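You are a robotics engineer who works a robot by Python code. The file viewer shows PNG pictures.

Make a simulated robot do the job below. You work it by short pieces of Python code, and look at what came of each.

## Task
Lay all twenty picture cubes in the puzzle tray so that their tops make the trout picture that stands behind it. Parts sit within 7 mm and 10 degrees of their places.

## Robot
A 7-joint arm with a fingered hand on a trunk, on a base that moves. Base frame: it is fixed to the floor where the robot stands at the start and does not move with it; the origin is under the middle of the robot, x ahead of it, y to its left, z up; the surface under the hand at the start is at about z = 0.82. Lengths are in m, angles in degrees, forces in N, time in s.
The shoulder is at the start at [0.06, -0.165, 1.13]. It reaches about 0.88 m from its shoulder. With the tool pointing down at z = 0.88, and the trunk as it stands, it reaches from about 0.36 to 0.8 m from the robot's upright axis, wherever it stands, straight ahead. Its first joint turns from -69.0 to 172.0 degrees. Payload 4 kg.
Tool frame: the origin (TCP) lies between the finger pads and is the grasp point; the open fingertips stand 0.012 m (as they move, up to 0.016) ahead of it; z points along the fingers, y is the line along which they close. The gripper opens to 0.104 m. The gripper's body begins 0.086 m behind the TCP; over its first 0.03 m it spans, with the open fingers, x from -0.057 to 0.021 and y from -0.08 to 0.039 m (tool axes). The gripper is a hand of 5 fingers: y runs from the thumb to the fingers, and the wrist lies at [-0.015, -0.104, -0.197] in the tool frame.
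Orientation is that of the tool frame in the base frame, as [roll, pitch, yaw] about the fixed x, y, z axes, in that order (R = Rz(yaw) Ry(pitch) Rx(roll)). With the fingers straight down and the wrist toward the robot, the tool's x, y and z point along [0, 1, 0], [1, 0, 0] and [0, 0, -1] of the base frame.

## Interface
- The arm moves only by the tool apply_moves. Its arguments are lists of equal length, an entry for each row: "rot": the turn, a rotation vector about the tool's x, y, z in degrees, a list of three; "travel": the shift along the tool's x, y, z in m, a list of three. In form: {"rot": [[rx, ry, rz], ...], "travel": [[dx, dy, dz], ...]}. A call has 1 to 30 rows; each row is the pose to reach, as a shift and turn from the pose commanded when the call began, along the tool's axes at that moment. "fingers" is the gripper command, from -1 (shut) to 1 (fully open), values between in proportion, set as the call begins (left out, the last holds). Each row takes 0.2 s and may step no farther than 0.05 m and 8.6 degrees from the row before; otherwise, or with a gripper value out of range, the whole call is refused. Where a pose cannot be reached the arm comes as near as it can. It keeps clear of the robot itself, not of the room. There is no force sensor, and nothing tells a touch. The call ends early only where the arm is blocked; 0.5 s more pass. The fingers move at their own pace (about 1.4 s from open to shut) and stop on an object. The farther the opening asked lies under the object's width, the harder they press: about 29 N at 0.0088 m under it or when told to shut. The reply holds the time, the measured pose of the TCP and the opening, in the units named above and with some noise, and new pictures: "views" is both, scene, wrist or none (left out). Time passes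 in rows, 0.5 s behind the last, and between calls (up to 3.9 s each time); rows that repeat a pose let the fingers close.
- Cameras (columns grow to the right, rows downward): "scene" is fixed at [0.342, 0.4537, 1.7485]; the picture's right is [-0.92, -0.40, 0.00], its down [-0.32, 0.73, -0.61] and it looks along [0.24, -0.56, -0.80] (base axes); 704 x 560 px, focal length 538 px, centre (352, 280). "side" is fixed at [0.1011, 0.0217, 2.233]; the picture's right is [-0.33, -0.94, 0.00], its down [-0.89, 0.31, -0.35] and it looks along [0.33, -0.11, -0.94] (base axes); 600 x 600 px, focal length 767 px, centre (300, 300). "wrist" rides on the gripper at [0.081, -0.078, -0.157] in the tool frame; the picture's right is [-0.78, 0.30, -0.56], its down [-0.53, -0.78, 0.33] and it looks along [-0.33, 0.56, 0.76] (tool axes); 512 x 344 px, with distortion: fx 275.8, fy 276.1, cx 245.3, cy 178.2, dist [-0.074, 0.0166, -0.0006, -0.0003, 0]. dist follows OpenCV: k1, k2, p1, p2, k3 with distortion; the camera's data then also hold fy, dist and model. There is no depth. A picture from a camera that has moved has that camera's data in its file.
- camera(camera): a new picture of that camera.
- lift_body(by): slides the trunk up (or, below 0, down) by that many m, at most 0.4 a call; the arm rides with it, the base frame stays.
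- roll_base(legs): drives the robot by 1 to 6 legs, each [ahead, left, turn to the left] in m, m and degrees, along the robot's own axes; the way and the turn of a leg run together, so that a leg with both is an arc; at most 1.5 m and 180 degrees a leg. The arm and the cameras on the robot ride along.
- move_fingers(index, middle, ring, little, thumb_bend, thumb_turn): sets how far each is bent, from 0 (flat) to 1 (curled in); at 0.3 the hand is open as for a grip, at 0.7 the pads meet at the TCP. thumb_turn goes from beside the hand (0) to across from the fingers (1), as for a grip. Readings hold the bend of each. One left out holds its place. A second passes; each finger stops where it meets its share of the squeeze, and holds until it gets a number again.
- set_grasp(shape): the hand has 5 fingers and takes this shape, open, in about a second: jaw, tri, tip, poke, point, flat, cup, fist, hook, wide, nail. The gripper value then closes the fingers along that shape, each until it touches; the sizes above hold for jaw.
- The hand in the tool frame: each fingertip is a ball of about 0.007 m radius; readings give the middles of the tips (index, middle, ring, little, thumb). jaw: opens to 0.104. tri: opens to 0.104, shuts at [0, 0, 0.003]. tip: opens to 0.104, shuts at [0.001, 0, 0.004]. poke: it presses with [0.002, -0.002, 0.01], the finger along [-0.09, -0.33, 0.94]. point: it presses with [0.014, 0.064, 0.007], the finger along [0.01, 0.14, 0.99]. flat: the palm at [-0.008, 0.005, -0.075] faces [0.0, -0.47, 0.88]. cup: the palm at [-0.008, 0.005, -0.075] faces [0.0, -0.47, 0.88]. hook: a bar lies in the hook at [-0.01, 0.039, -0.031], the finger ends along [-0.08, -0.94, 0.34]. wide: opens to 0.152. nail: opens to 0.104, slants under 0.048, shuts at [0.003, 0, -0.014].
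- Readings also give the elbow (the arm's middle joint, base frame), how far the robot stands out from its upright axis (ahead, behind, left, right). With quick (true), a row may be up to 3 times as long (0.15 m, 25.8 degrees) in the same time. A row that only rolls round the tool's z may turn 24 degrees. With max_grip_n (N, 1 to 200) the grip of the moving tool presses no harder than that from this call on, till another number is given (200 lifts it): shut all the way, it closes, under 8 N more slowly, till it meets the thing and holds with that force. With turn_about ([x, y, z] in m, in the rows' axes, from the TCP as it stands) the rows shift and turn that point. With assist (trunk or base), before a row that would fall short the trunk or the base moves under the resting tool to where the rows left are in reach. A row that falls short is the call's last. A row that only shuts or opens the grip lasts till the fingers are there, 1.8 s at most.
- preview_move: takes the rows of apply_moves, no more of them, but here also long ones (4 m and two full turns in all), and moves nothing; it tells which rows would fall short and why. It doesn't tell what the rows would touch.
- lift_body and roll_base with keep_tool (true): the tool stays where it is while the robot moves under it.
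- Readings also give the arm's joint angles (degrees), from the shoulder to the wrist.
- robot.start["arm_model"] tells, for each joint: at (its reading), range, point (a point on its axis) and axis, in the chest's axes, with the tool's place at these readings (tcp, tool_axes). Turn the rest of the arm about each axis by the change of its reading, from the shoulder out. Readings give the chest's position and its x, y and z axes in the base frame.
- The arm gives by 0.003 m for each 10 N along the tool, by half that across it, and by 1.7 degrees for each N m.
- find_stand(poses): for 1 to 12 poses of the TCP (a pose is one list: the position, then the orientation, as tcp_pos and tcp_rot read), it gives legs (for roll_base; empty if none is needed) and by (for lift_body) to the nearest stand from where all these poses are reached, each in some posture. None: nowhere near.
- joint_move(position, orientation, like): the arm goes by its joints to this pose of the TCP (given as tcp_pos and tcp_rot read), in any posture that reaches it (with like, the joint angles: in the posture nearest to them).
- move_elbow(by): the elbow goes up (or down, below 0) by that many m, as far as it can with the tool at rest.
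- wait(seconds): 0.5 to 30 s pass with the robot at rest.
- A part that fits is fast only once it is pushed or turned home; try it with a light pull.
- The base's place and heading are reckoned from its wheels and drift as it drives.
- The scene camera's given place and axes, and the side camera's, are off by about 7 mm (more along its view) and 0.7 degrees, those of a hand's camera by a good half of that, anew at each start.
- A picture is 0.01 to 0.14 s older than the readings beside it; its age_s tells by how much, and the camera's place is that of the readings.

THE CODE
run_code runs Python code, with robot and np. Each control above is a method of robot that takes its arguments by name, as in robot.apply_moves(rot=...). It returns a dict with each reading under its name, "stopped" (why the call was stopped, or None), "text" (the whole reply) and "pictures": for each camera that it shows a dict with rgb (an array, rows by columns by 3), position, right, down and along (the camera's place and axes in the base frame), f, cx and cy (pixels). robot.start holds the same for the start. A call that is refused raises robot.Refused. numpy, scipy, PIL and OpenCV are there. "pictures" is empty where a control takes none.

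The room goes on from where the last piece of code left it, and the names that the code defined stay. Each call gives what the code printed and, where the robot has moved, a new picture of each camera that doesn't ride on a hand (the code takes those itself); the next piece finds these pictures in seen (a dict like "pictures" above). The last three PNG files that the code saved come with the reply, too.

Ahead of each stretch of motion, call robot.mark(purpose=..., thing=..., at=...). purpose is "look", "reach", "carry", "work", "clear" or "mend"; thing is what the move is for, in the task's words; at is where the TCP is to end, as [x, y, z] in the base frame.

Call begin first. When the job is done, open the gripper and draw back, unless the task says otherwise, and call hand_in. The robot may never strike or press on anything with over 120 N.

Request:
begin()

```text
The code runs in /workdir/runs/start0.
t: 0.0
tcp_pos: [0.303, -0.424, 1.1402]
tcp_rot: [-180.0, -0.2, 90.1]
gripper_width: 0.1033
shape: jaw
bend: [0.3, 0.3, 0.3, 0.3, 0.3, 0.97]
fingertips: [[0.0061, 0.0589, 0.0026], [-0.0109, 0.0588, 0.0038], [-0.0283, 0.0598, 0.0006], [-0.0431, 0.0566, -0.0194], [-0.0006, -0.0583, 0.0024]]
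joint angles: [-9.9, 75.0, 71.0, 119.3, 92.1, -115.1, 16.5]
elbow: [0.0543, -0.5029, 1.0614]
trunk travel left (down, up): [-0.625, 0.285]
robot x, y, heading: [0.0015, 0.0027, 0.0]
stands out: [0.38, 0.24, 0.24, 0.565]
chest position: [0.0012, -0.0049, 1.1307]
chest axes: [[1.0, 0.0, -0.0007], [0.0, 1.0, 0.0041], [0.0007, -0.0041, 1.0]]
at 0 s; pictures: scene, side
```

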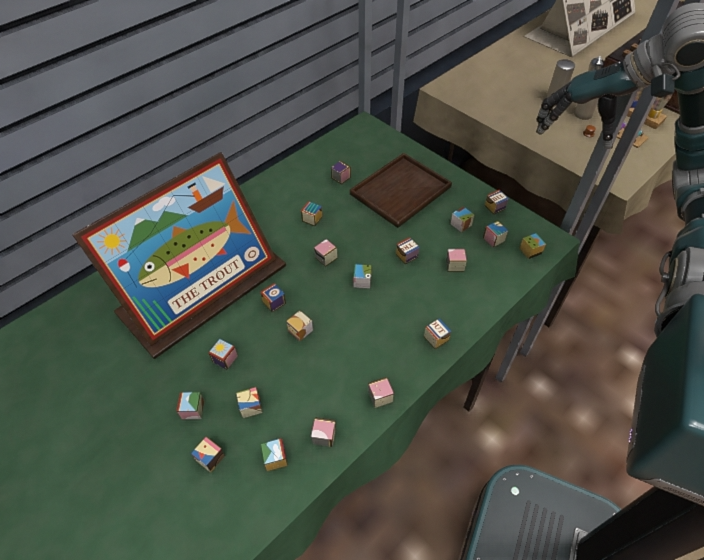

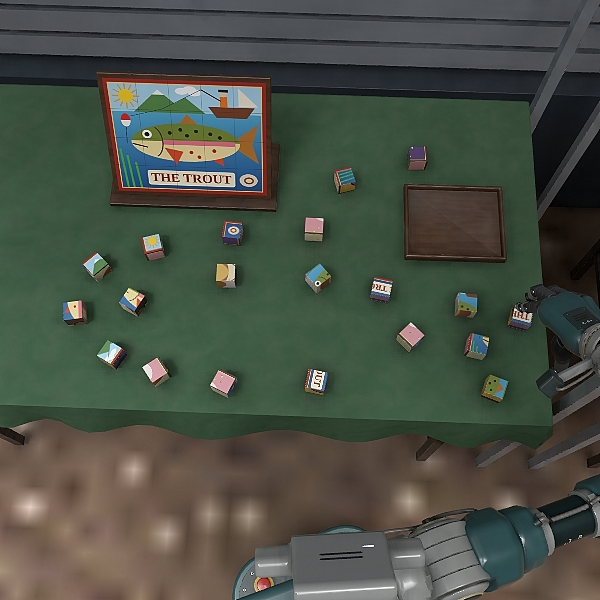

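```python
import numpy as np, cv2, json
from PIL import Image
print(robot.start.keys())
for k,v in robot.start.items():
    if k not in('pictures','text'): print(k, v)
for k,p in robot.start['pictures'].items():
    print(k,{a:(b if a!='rgb' else b.shape) for a,b in p.items()})
def up(img,box,s,name):
    x0,y0,x1,y1=box
    c=cv2.resize(img[y0:y1,x0:x1],None,fx=s,fy=s,interpolation=cv2.INTER_CUBIC)
    Image.fromarray(c).save(name)
S=robot.start['pictures']
up(S['side']['rgb'],(85,60,295,220),6,'pic_side.png')
up(S['scene']['rgb'],(65,140,295,365),5,'pic_scene.png')
up(S['side']['rgb'],(40,130,560,420),3,'side_all.png')
```

```text
dict_keys(['stopped', 'text', 't', 'tcp_pos', 'tcp_rot', 'gripper_width', 'shape', 'bend', 'fingertips', 'joint angles', 'elbow', 'trunk travel left (down, up)', 'robot x, y, heading', 'stands out', 'chest position', 'chest axes', 'pictures', 'arm_model'])
stopped None
t 0.0
tcp_pos [0.303, -0.424, 1.1402]
tcp_rot [-180.0, -0.2, 90.1]
gripper_width 0.1033
shape jaw
bend [0.3, 0.3, 0.3, 0.3, 0.3, 0.97]
fingertips [[0.0061, 0.0589, 0.0026], [-0.0109, 0.0588, 0.0038], [-0.0283, 0.0598, 0.0006], [-0.0431, 0.0566, -0.0194], [-0.0006, -0.0583, 0.0024]]
joint angles [-9.9, 75.0, 71.0, 119.3, 92.1, -115.1, 16.5]
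elbow [0.0543, -0.5029, 1.0614]
trunk travel left (down, up) [-0.625, 0.285]
robot x, y, heading [0.0015, 0.0027, 0.0]
stands out [0.38, 0.24, 0.24, 0.565]
chest position [0.0012, -0.0049, 1.1307]
chest axes [[1.0, 0.0, -0.0007], [0.0, 1.0, 0.0041], [0.0007, -0.0041, 1.0]]
arm_model {'at': [-9.88, 74.98, 71.0, 119.3, 92.06, -115.12, 16.46], 'range': [[-66.0, 170.0], [-23.0, 147.0], [-147.0, 147.0], [2.0, 144.0], [-164.0, 164.0], [-115.0, 115.0], [-172.0, 172.0]], 'point': [[0.0593, -0.0904, 0.0003], [0.0593, -0.1604, 0.0006], [0.0547, -0.259, -0.025], [0.0537, -0.494, -0.068], [0.1024, -0.4863, 0.024], [0.1976, -0.4292, 0.2111], [0.2308, -0.4295, 0.1672]], 'axis': [[0.0, -1.0, 0.0041], [-0.9853, 0.0007, 0.171], [-0.0443, -0.9669, -0.2514], [-0.8778, -0.0824, 0.4718], [0.4376, 0.2624, 0.86], [0.2262, -0.9578, 0.1772], [0.6022, -0.0055, -0.7983]], 'slides': [False, False, False, False, False, False, False], 'tcp': [0.3022, -0.4156, 0.0138], 'tool_axes': [[0.0, 1.0, -0.0069], [1.0, 0.0, 0.0005], [0.0005, -0.0069, -1.0]]}
scene {'position': array([0.342 , 0.4537, 1.7485]), 'right': array([-0.9166, -0.3998,  0.    ]), 'down': array([-0.3179,  0.7288, -0.6065]), 'along': array([ 0.2425, -0.5559, -0.7951]), 'f': 538.5, 'cx': 352.0, 'cy': 280.0, 'age_s': 0.109, 'rgb': (560, 704, 3)}
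wrist {'position': array([ 0.2265, -0.3426,  1.2966]), 'right': array([ 0.2954, -0.7768,  0.5561]), 'down': array([-0.777 , -0.534 , -0.3332]), 'along': array([ 0.5559, -0.3336, -0.7614]), 'f': 275.8, 'cx': 245.3, 'cy': 178.2, 'fy': 276.1, 'dist': array([-0.074 ,  0.0166, -0.0006, -0.0003,  0.    ]), 'model': 'radial', 'age_s': 0.125, 'rgb': (344, 512, 3)}
side {'position': array([0.1011, 0.0217, 2.233 ]), 'right': array([-0.3306, -0.9438,  0.    ]), 'down': array([-0.885 ,  0.31  , -0.3475]), 'along': array([ 0.3279, -0.1149, -0.9377]), 'f': 766.9, 'cx': 300.0, 'cy': 300.0, 'age_s': 0.117, 'rgb': (600, 600, 3)}
at 0 s; pictures: pic_side.png, pic_scene.png, side_all.png
```

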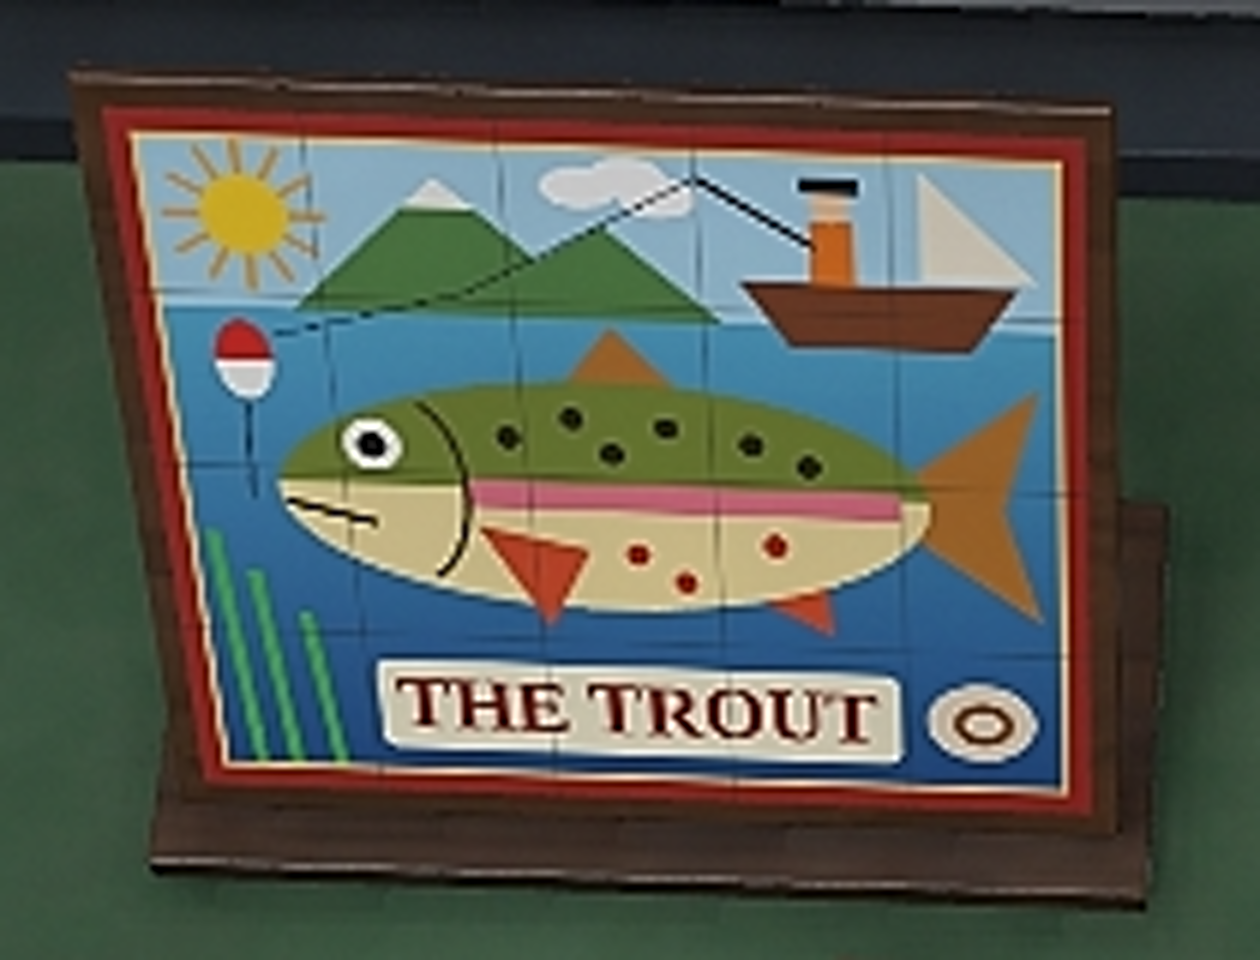

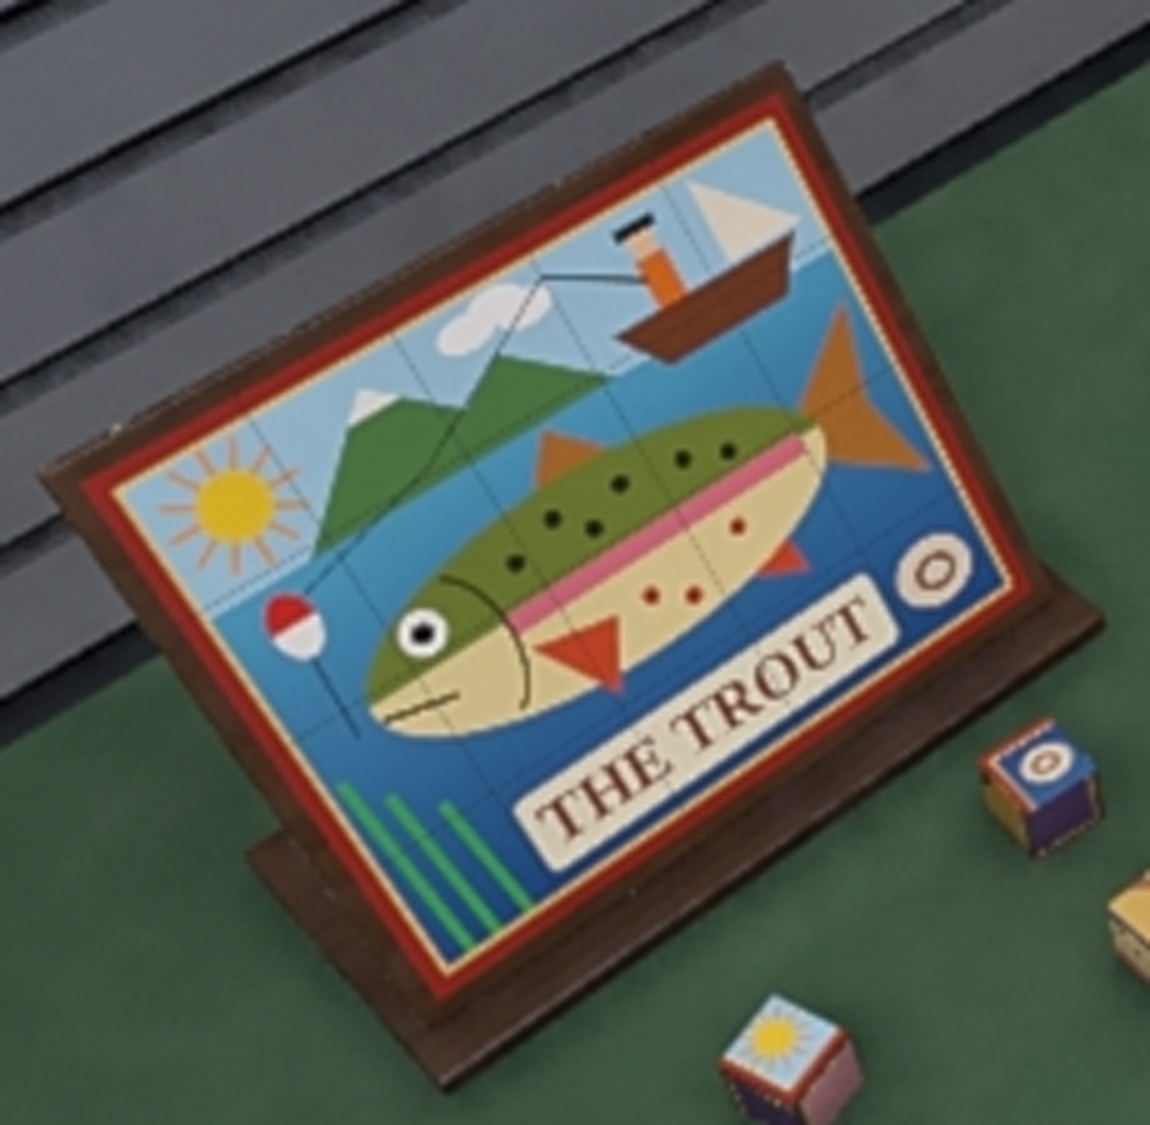

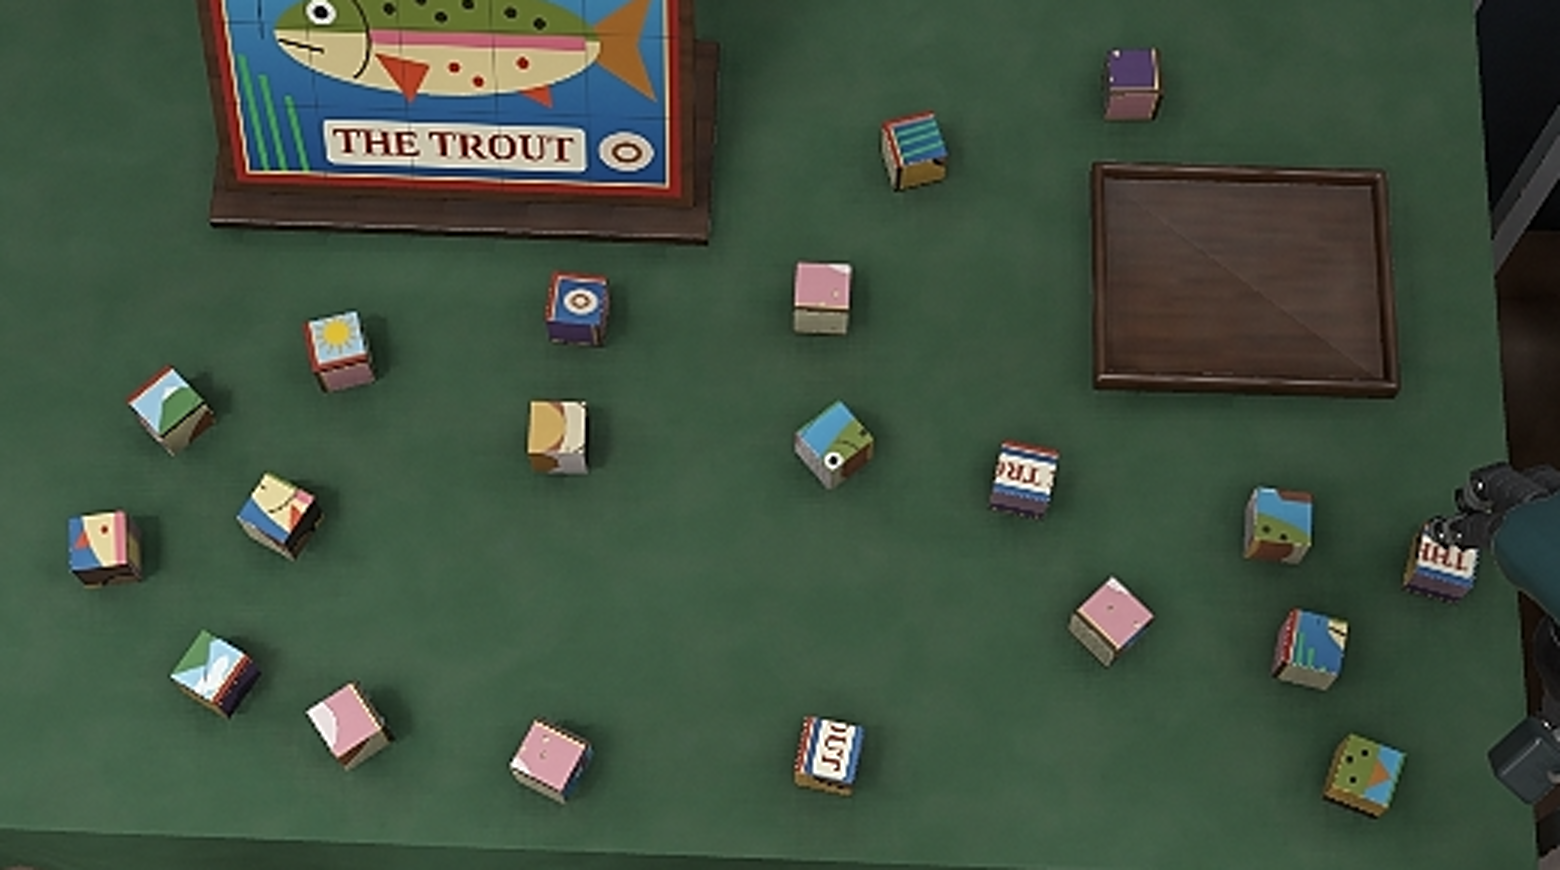

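```python
def avg(cam,n=8):
    ims=[];
    for i in range(n):
        r=robot.camera(camera=cam); p=r['pictures'][cam]; ims.append(p['rgb'].astype(np.float32))
    p=dict(p); p['rgb']=np.clip(np.mean(ims,0)+.5,0,255).astype(np.uint8); p['std']=np.std(ims,0).mean()
    return p,r
A0={}
for c in ('side','scene','wrist'):
    A0[c],r=avg(c); print(c,A0[c]['std'],r['t'] if 't' in r else r.keys())
up(A0['scene']['rgb'],(165,270,460,485),5,'sc1.png')
up(A0['scene']['rgb'],(285,145,560,355),5,'sc2.png')
up(A0['wrist']['rgb'],(0,0,512,344),3,'w.png')
```

```text
side 0.68981475 dict_keys(['stopped', 'text', 'taken', 'pictures'])
scene 0.69074863 dict_keys(['stopped', 'text', 'taken', 'pictures'])
wrist 1.2255595 dict_keys(['stopped', 'text', 'taken', 'pictures'])
at 0 s; pictures: sc1.png, sc2.png, w.png
```

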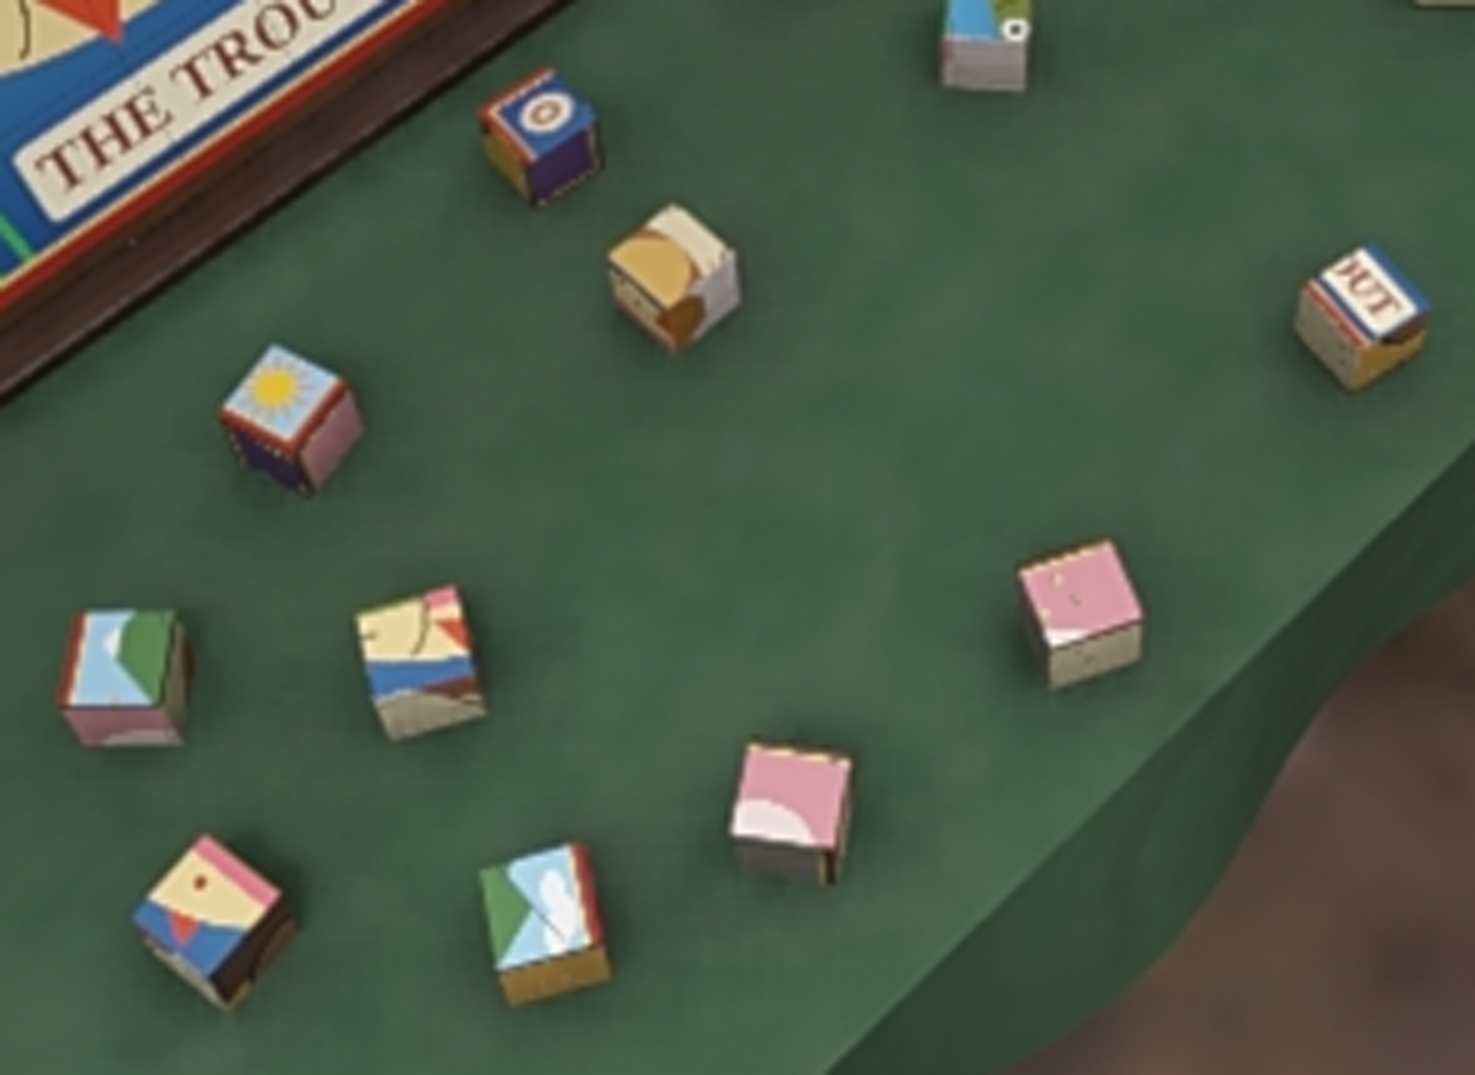

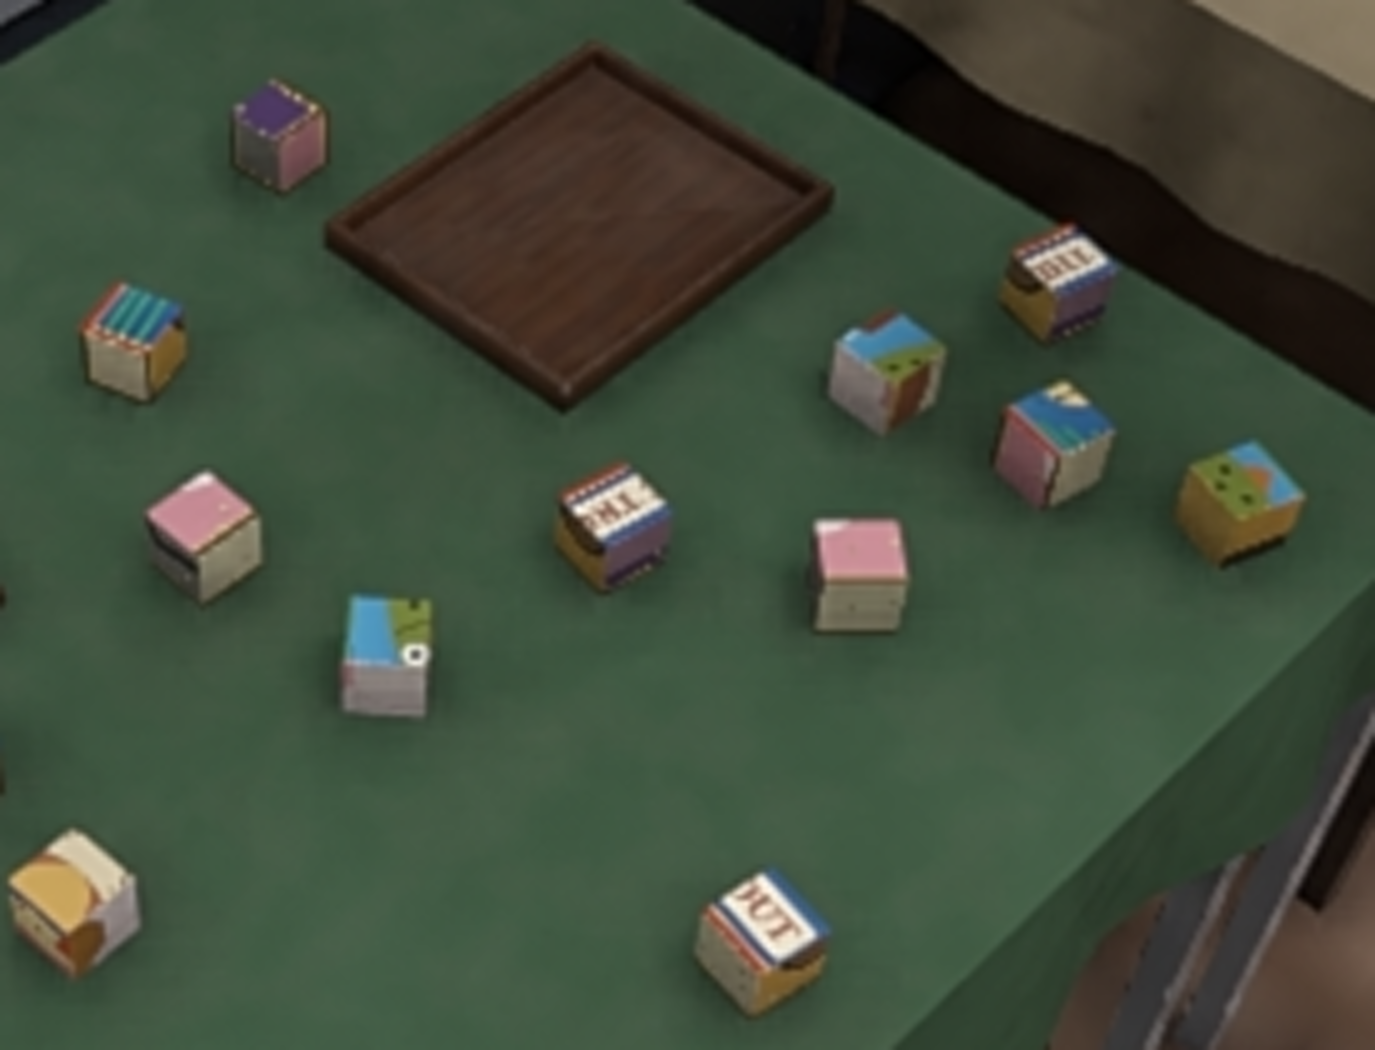

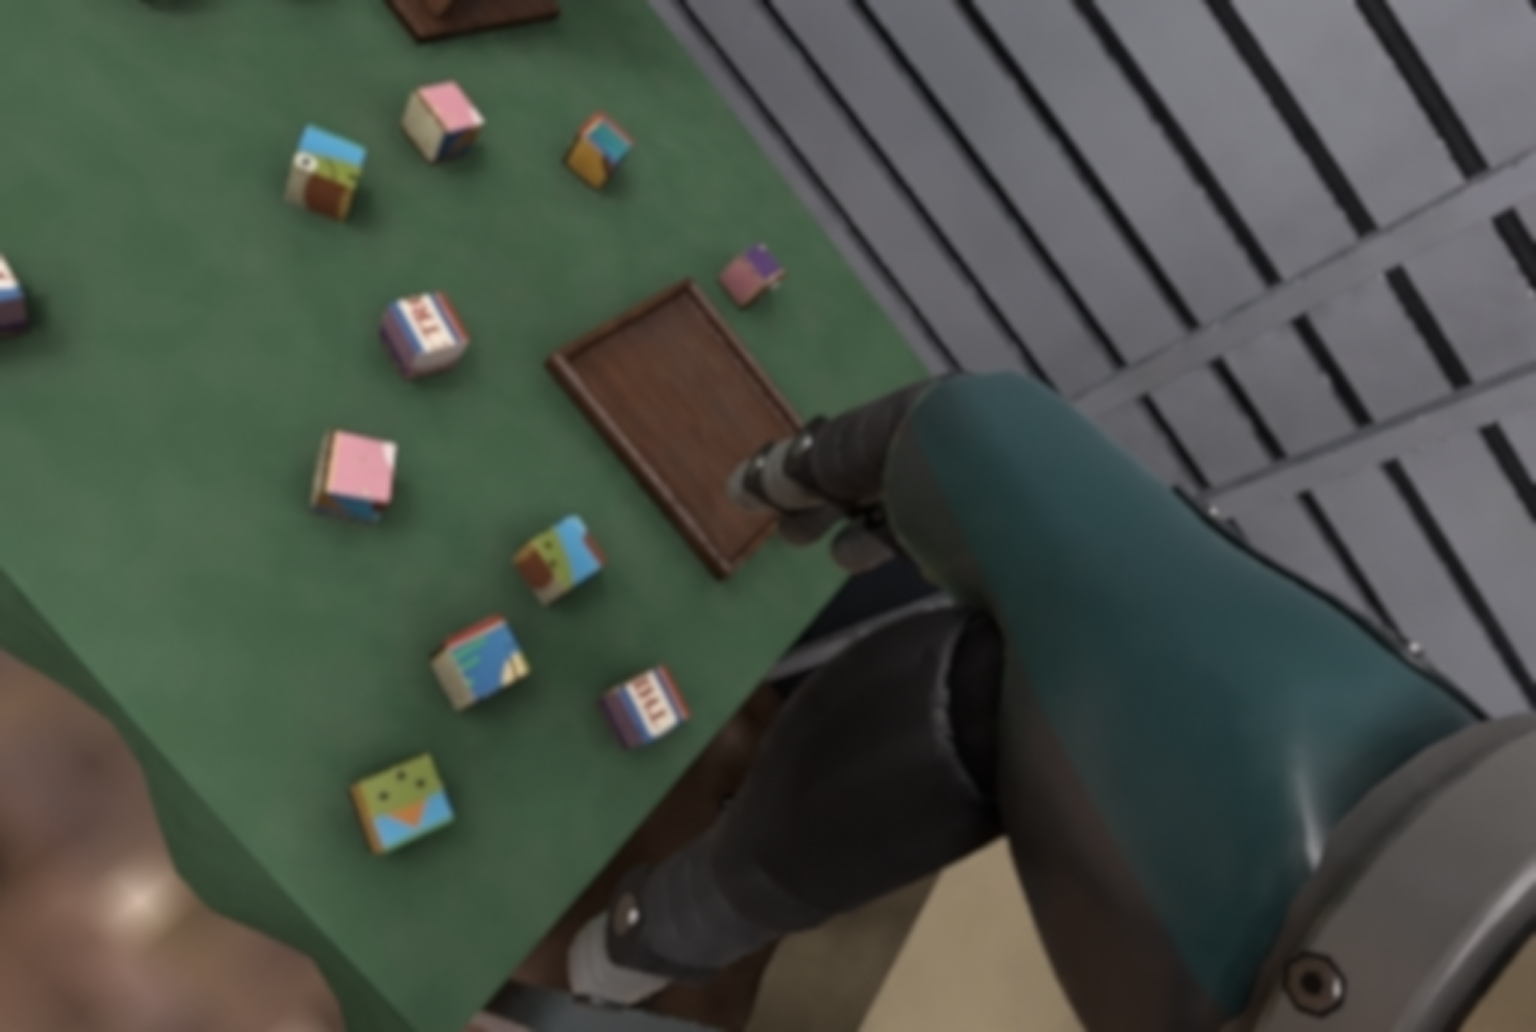

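```python
from scipy.spatial.transform import Rotation as Rot
from scipy.optimize import least_squares
from scipy import ndimage as ndi
class Cam:
    def __init__(s,p,d=None):
        s.p=p; s.c=np.array(p['position'],float)
        R=np.array([p['right'],p['down'],p['along']],float).T
        U,_,V=np.linalg.svd(R); s.R=U@V
        if d is not None:
            s.c=s.c+s.R@np.array(d[:3]); s.R=s.R@Rot.from_rotvec(d[3:6]).as_matrix()
        s.f=p['f']; s.fy=p.get('fy',p['f']); s.cx=p['cx']; s.cy=p['cy']; s.dist=p.get('dist',None); s.rgb=p['rgb']
    def proj(s,P):
        q=(np.asarray(P,float)-s.c)@s.R
        x=q[...,0]/q[...,2]; y=q[...,1]/q[...,2]
        if s.dist is not None:
            k1,k2,p1,p2,k3=s.dist; r2=x*x+y*y; g=1+k1*r2+k2*r2*r2+k3*r2**3
            x,y=x*g+2*p1*x*y+p2*(r2+2*x*x), y*g+p1*(r2+2*y*y)+2*p2*x*y
        return np.stack([s.f*x+s.cx-OFF,s.fy*y+s.cy-OFF],-1)
    def ray(s,uv):
        uv=np.asarray(uv,float)+OFF
        x0=(uv[...,0]-s.cx)/s.f; y0=(uv[...,1]-s.cy)/s.fy; x,y=x0,y0
        if s.dist is not None:
            k1,k2,p1,p2,k3=s.dist
            for _ in range(12):
                r2=x*x+y*y; g=1+k1*r2+k2*r2*r2+k3*r2**3
                x,y=(x0-2*p1*x*y-p2*(r2+2*x*x))/g,(y0-p1*(r2+2*y*y)-2*p2*x*y)/g
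        return np.stack([x,y,np.ones_like(x)],-1)@s.R.T
    def onz(s,uv,z):
        d=s.ray(uv); t=(z-s.c[2])/d[...,2]; return s.c+d*t[...,None]
OFF=0.5
def tri(cams,uvs):
    A=np.zeros((3,3));b=np.zeros(3)
    for c,uv in zip(cams,uvs):
        d=c.ray(uv); d/=np.linalg.norm(d); M=np.eye(3)-np.outer(d,d); A+=M; b+=M@c.c
    return np.linalg.solve(A,b)
f_side=lambda u,v:np.array([u/3+40-.5,v/3+130-.5])
f_s1=lambda u,v:np.array([u/5+165-.5,v/5+270-.5])
f_s2=lambda u,v:np.array([u/5+285-.5,v/5+145-.5])
f_w=lambda u,v:np.array([u/3-.5,v/3-.5])
obs={
'mount':(f_side(168,402),f_s1(120,657),None),
'sun':(f_side(337,338),f_s1(285,398),None),
'ring':(f_side(580,298),f_s1(538,114),None),
'pinkA':(f_side(823,285),f_s2(201,513),f_w(450,107)),
'reed':(f_side(913,140),f_s2(134,314),f_w(608,138)),
'purple':(f_side(1134,70),f_s2(277,109),f_w(764,263)),
'tan':(f_side(557,428),f_s1(672,259),None),
'eye':(f_side(835,437),f_s2(388,630),f_w(331,157)),
'TR':(f_side(1027,470),f_s2(615,504),f_w(432,320)),
'back':(f_side(1282,515),f_s2(889,346),f_w(570,555)),
'THE':(f_side(1445,552),f_s2(1064,256),f_w(652,702)),
'pinkB':(f_side(1116,612),f_s2(860,549),f_w(362,468)),
'mouth':(f_side(1316,640),f_s2(1059,417),f_w(487,660)),
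'dorsal':(f_side(1372,768),f_s2(1246,481),f_w(408,803)),
'OUT':(f_side(833,748),f_s2(768,918),None),
'pinkC':(f_side(550,752),f_s1(1080,593),None),
'pinkD':(f_side(346,720),f_s1(791,795),None),
'cloud':(f_side(210,667),f_s1(540,905),None),
'belly':(f_side(99,538),f_s1(208,906),None),
'gill':(f_side(278,505),f_s1(416,643),None)}
C0=[Cam(A0[c]) for c in ('side','scene','wrist')]
for k,o in obs.items():
    P=tri(C0[:2],o[:2]); s=f"{k:7s} {P.round(4)} "
    for c,uv in zip(C0,o):
        if uv is not None: s+=str(c.onz(uv,0.853)[:2].round(4))
    if o[2] is not None: s+=str(tri(C0,o).round(4))
    print(s)
trayo=[(f_side(1092,162),f_s2(326,232),f_w(692,281)),(f_side(1387,170),f_s2(594,40),None),(f_side(1400,388),f_s2(835,188),f_w(727,577)),(f_side(1093,381),f_s2(564,395),f_w(547,358))]
for o in trayo: print(tri(C0[:2],o[:2]).round(4),C0[0].onz(o[0],.835).round(4))
```

```text
mount   [0.7668 0.2003 0.879 ] [0.7862 0.2038][0.7728 0.1937]
sun     [0.7736 0.0868 0.8753] [0.7939 0.0878][0.7753 0.0793]
ring    [ 0.7529 -0.0703  0.8681] [ 0.7688 -0.0719][ 0.7514 -0.0769]
pinkA   [ 0.7082 -0.223   0.8678] [ 0.7246 -0.227 ][ 0.7047 -0.2308][ 0.7159 -0.2149][ 0.7064 -0.2212  0.867 ]
reed    [ 0.786  -0.3151  0.8733] [ 0.8071 -0.3215][ 0.7855 -0.3289][ 0.8003 -0.3111][ 0.7859 -0.3149  0.8693]
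purple  [ 0.7887 -0.477   0.8668] [ 0.808  -0.4842][ 0.7834 -0.4859][ 0.8037 -0.4716][ 0.7859 -0.4717  0.8701]
tan     [ 0.6698 -0.0282  0.8709] [ 0.685  -0.0297][ 0.6688 -0.0357]
eye     [ 0.6061 -0.1937  0.8699] [ 0.6195 -0.1976][ 0.6041 -0.2034][ 0.6133 -0.1876][ 0.6052 -0.1935  0.8673]
TR      [ 0.5452 -0.3019  0.8647] [ 0.5571 -0.3065][ 0.5401 -0.3083][ 0.5537 -0.2943][ 0.5432 -0.2981  0.8694]
back    [ 0.4635 -0.4431  0.8635] [ 0.4744 -0.4491][ 0.4572 -0.4495][ 0.4667 -0.4385][ 0.4619 -0.439   0.8666]
THE     [ 0.4051 -0.5276  0.8685] [ 0.4172 -0.5367][ 0.398 -0.54 ][ 0.4109 -0.5244][ 0.4039 -0.5211  0.8734]
pinkB   [ 0.4392 -0.3192  0.8651] [ 0.4492 -0.3243][ 0.4338 -0.3265][ 0.4434 -0.3129][ 0.4376 -0.316   0.8689]
mouth   [ 0.3808 -0.4291  0.8651] [ 0.3907 -0.4356][ 0.3742 -0.4373][ 0.3837 -0.4238][ 0.3793 -0.4239  0.8704]
dorsal  [ 0.2959 -0.4296  0.8599] [ 0.304  -0.4347][ 0.2887 -0.4326][ 0.2992 -0.4221][ 0.2959 -0.4227  0.8682]
OUT     [ 0.4162 -0.1232  0.8679] [ 0.4253 -0.1265][ 0.412  -0.1305]
pinkC   [0.4705 0.0399 0.8708] [0.4806 0.0388][0.4679 0.0335]
pinkD   [0.5305 0.1506 0.8753] [0.5417 0.1519][0.5313 0.1441]
cloud   [0.5883 0.2192 0.8812] [0.6027 0.2228][0.5922 0.2127]
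belly   [0.6893 0.2631 0.883 ] [0.7091 0.2682][0.6945 0.2577]
gill    [0.6767 0.1531 0.8758] [0.6932 0.1548][0.6787 0.1467]
[ 0.7431 -0.4311  0.8423] [ 0.7596 -0.436   0.835 ]
[ 0.6725 -0.6184  0.8415] [ 0.687  -0.6245  0.835 ]
[ 0.5231 -0.5584  0.843 ] [ 0.5357 -0.5648  0.835 ]
[ 0.5938 -0.3695  0.8477] [ 0.6074 -0.3752  0.835 ]
at 0 s; pictures: none, as the robot has not moved
```

```python
names=list(obs)
def Rz(a): c,s=np.cos(a),np.sin(a); return np.array([[c,-s,0],[s,c,0],[0,0,1.]])
CORN=np.array([[x,y,z] for z in(-.5,.5) for x,y in((-.5,-.5),(.5,-.5),(.5,.5),(-.5,.5))])
FACES={'+z':([4,5,6,7],[0,0,1]),'-z':([3,2,1,0],[0,0,-1]),'-y':([0,1,5,4],[0,-1,0]),'+x':([1,2,6,5],[1,0,0]),'+y':([2,3,7,6],[0,1,0]),'-x':([3,0,4,7],[-1,0,0])}
EDGES={}
for fn,(ix,n) in FACES.items():
    for i in range(4):
        EDGES.setdefault(tuple(sorted((ix[i],ix[(i+1)%4]))),[]).append(fn)
def vis_edges(cam,c,R,s):
    vis={fn:np.dot(R@np.array(n),(cam.c-(c+R@np.array(n)*s/2)))/np.linalg.norm(cam.c-c) for fn,(ix,n) in FACES.items()}
    out=[]
    for e,(a,b) in EDGES.items():
        k=(vis[a]>0)+(vis[b]>0) if False else int(vis[a]>0)+int(vis[b]>0)
        if k: out.append((e,k==1))
    return out
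def samp(img,uv):
    uv=np.asarray(uv); sh=uv.shape[:-1]; u=uv[...,0].ravel(); v=uv[...,1].ravel()
    if img.ndim==2: return ndi.map_coordinates(img,[v,u],order=1,mode='nearest').reshape(sh)
    return np.stack([ndi.map_coordinates(img[...,k],[v,u],order=1,mode='nearest') for k in range(img.shape[2])],-1).reshape(sh+(img.shape[2],))
def feat(rgb):
    f=rgb.astype(np.float32)+6
    L=np.log(f); 
    return np.stack([(L[...,0]-L[...,1])*1.0,(L[...,2]-L[...,1])*1.0,L.mean(-1)*0.35],-1)
def draw(cam,cubes,box,sc,col=(255,255,0),img=None,lines=()):
    x0,y0,x1,y1=box
    im=cv2.resize((cam.rgb if img is None else img)[y0:y1,x0:x1],None,fx=sc,fy=sc,interpolation=cv2.INTER_CUBIC).copy()
    T=lambda uv:tuple(int(v) for v in np.round(((uv-[x0,y0]+.5)*sc-.5)*16))
    for c,R,s in cubes:
        q=(c-cam.c)@cam.R
        if q[2]<0.02 or np.hypot(q[0],q[1])/q[2]>1.3: continue
        uv=cam.proj(c+CORN@R.T*s)
        for e,sil in vis_edges(cam,c,R,s): cv2.line(im,T(uv[e[0]]),T(uv[e[1]]),col,1,cv2.LINE_AA,4)
    for a,b in lines:
        pts=np.linspace(a,b,8); uv=cam.proj(pts)
        for i in range(7): cv2.line(im,T(uv[i]),T(uv[i+1]),(0,255,255),1,cv2.LINE_AA,4)
    return im
# step 1: point bundle with common height
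def cams_of(x): return [Cam(A0[c],x[6*i:6*i+6]) for i,c in enumerate(('side','scene','wrist'))]
PRI=np.array([.005,.005,.008,.008,.008,.008]*2+[.003,.003,.004,.0045,.0045,.0045])
def res(x):
    cs=cams_of(x); z=x[18]; r=[x[:18]/PRI]
    for i,k in enumerate(names):
        P=np.r_[x[19+2*i:21+2*i],z]
        for c,uv in zip(cs,obs[k]):
            if uv is not None: r.append((c.proj(P)-uv)/0.5)
    return np.concatenate(r)
x0=np.r_[np.zeros(18),.868,np.concatenate([tri(C0[:2],obs[k][:2])[:2] for k in names])]
sol=least_squares(res,x0,loss='soft_l1'); xb=sol.x; print(xb[:19].round(4),np.std(sol.fun[18:])*.5)
cs=cams_of(xb); ztop=xb[18]
FE=[feat(c.rgb) for c in cs]
# yaw + size search by mask overlap
def nontable(rgb):
    f=feat(rgb); m=(rgb[...,1]>rgb[...,0]+8)&(rgb[...,1]>rgb[...,2]+8)
    med=np.median(f[m],0); return np.hypot(f[...,0]-med[0],f[...,1]-med[1])+np.clip(f[...,2]-med[2]-.08,0,1)*2
NT=[np.clip(nontable(c.rgb)/.3,0,1) for c in cs]
def score(cam,nt,c,R,s):
    uv=cam.proj(c+CORN@R.T*s); m=uv.mean(0); t=np.linspace(.1,.9,7)[:,None]; sc=0
    for e,sil in vis_edges(cam,c,R,s):
        if not sil: continue
        a,b=uv[e[0]],uv[e[1]]; d=b-a; L=np.linalg.norm(d); n=np.array([d[1],-d[0]])/L
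        if np.dot(n,a-m)<0:n=-n
        p=a+t*d; sc+=L*(samp(nt,p-n*1.2)-samp(nt,p+n*1.2)).mean()
    return sc
cube0={}
for i,k in enumerate(names):
    best=None
    for s in(.032,.034,.036):
        for a in np.radians(np.arange(-45,45,3)):
            c=np.r_[xb[19+2*i:21+2*i],ztop-s/2]
            sc=sum(score(cs[j],NT[j],c,Rz(a),s) for j in (0,1))
            if best is None or sc>best[0]: best=(sc,s,a,c)
    cube0[k]=best; print(k,round(best[0],1),best[1],np.degrees(best[2]).round(),best[3].round(4))
L=[(b[3],Rz(b[2]),b[1]) for b in cube0.values()]
Image.fromarray(draw(cs[0],L,(40,130,560,420),3)).save('a.png')
Image.fromarray(draw(cs[1],L,(165,145,560,485),4)).save('b.png')
```

```text
[-1.000e-03  1.100e-03  7.900e-03 -5.100e-03 -2.400e-03  3.900e-03
  8.000e-04  9.000e-04 -1.140e-02 -3.200e-03 -1.150e-02 -2.500e-03
  1.200e-03 -0.000e+00  7.000e-04 -2.400e-03 -9.000e-04  1.800e-03
  8.561e-01] 0.3031822009175564
mount 92.3 0.036 27.0 [0.7786 0.2078 0.8381]
sun 104.9 0.036 -6.0 [0.7835 0.0927 0.8381]
ring 92.5 0.036 -24.0 [ 0.7593 -0.0647  0.8381]
pinkA 105.2 0.036 -24.0 [ 0.7135 -0.2182  0.8381]
reed 104.2 0.036 -3.0 [ 0.7951 -0.3134  0.8381]
purple 103.3 0.036 -18.0 [ 0.7953 -0.4727  0.8381]
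tan 101.3 0.036 -21.0 [ 0.6761 -0.0233  0.8381]
eye 112.8 0.036 18.0 [ 0.6111 -0.1902  0.8381]
TR 110.7 0.036 -30.0 [ 0.5491 -0.2967  0.8381]
back 110.1 0.036 -24.0 [ 0.4659 -0.4381  0.8381]
THE 83.9 0.036 -36.0 [ 0.4089 -0.5245  0.8381]
pinkB 113.5 0.036 24.0 [ 0.4419 -0.3144  0.8381]
mouth 107.7 0.036 -33.0 [ 0.383  -0.4244  0.8381]
dorsal 114.5 0.036 -42.0 [ 0.2982 -0.4225  0.8381]
OUT 98.6 0.036 -33.0 [ 0.4188 -0.1189  0.8381]
pinkC 122.5 0.036 -45.0 [0.4738 0.045  0.8381]
pinkD 120.3 0.036 12.0 [0.5359 0.1566 0.8381]
cloud 108.6 0.036 39.0 [0.5966 0.2264 0.8381]
belly 116.5 0.036 -9.0 [0.7007 0.2717 0.8381]
gill 112.0 0.036 39.0 [0.685  0.1597 0.8381]
at 0 s; pictures: a.png, b.png
```

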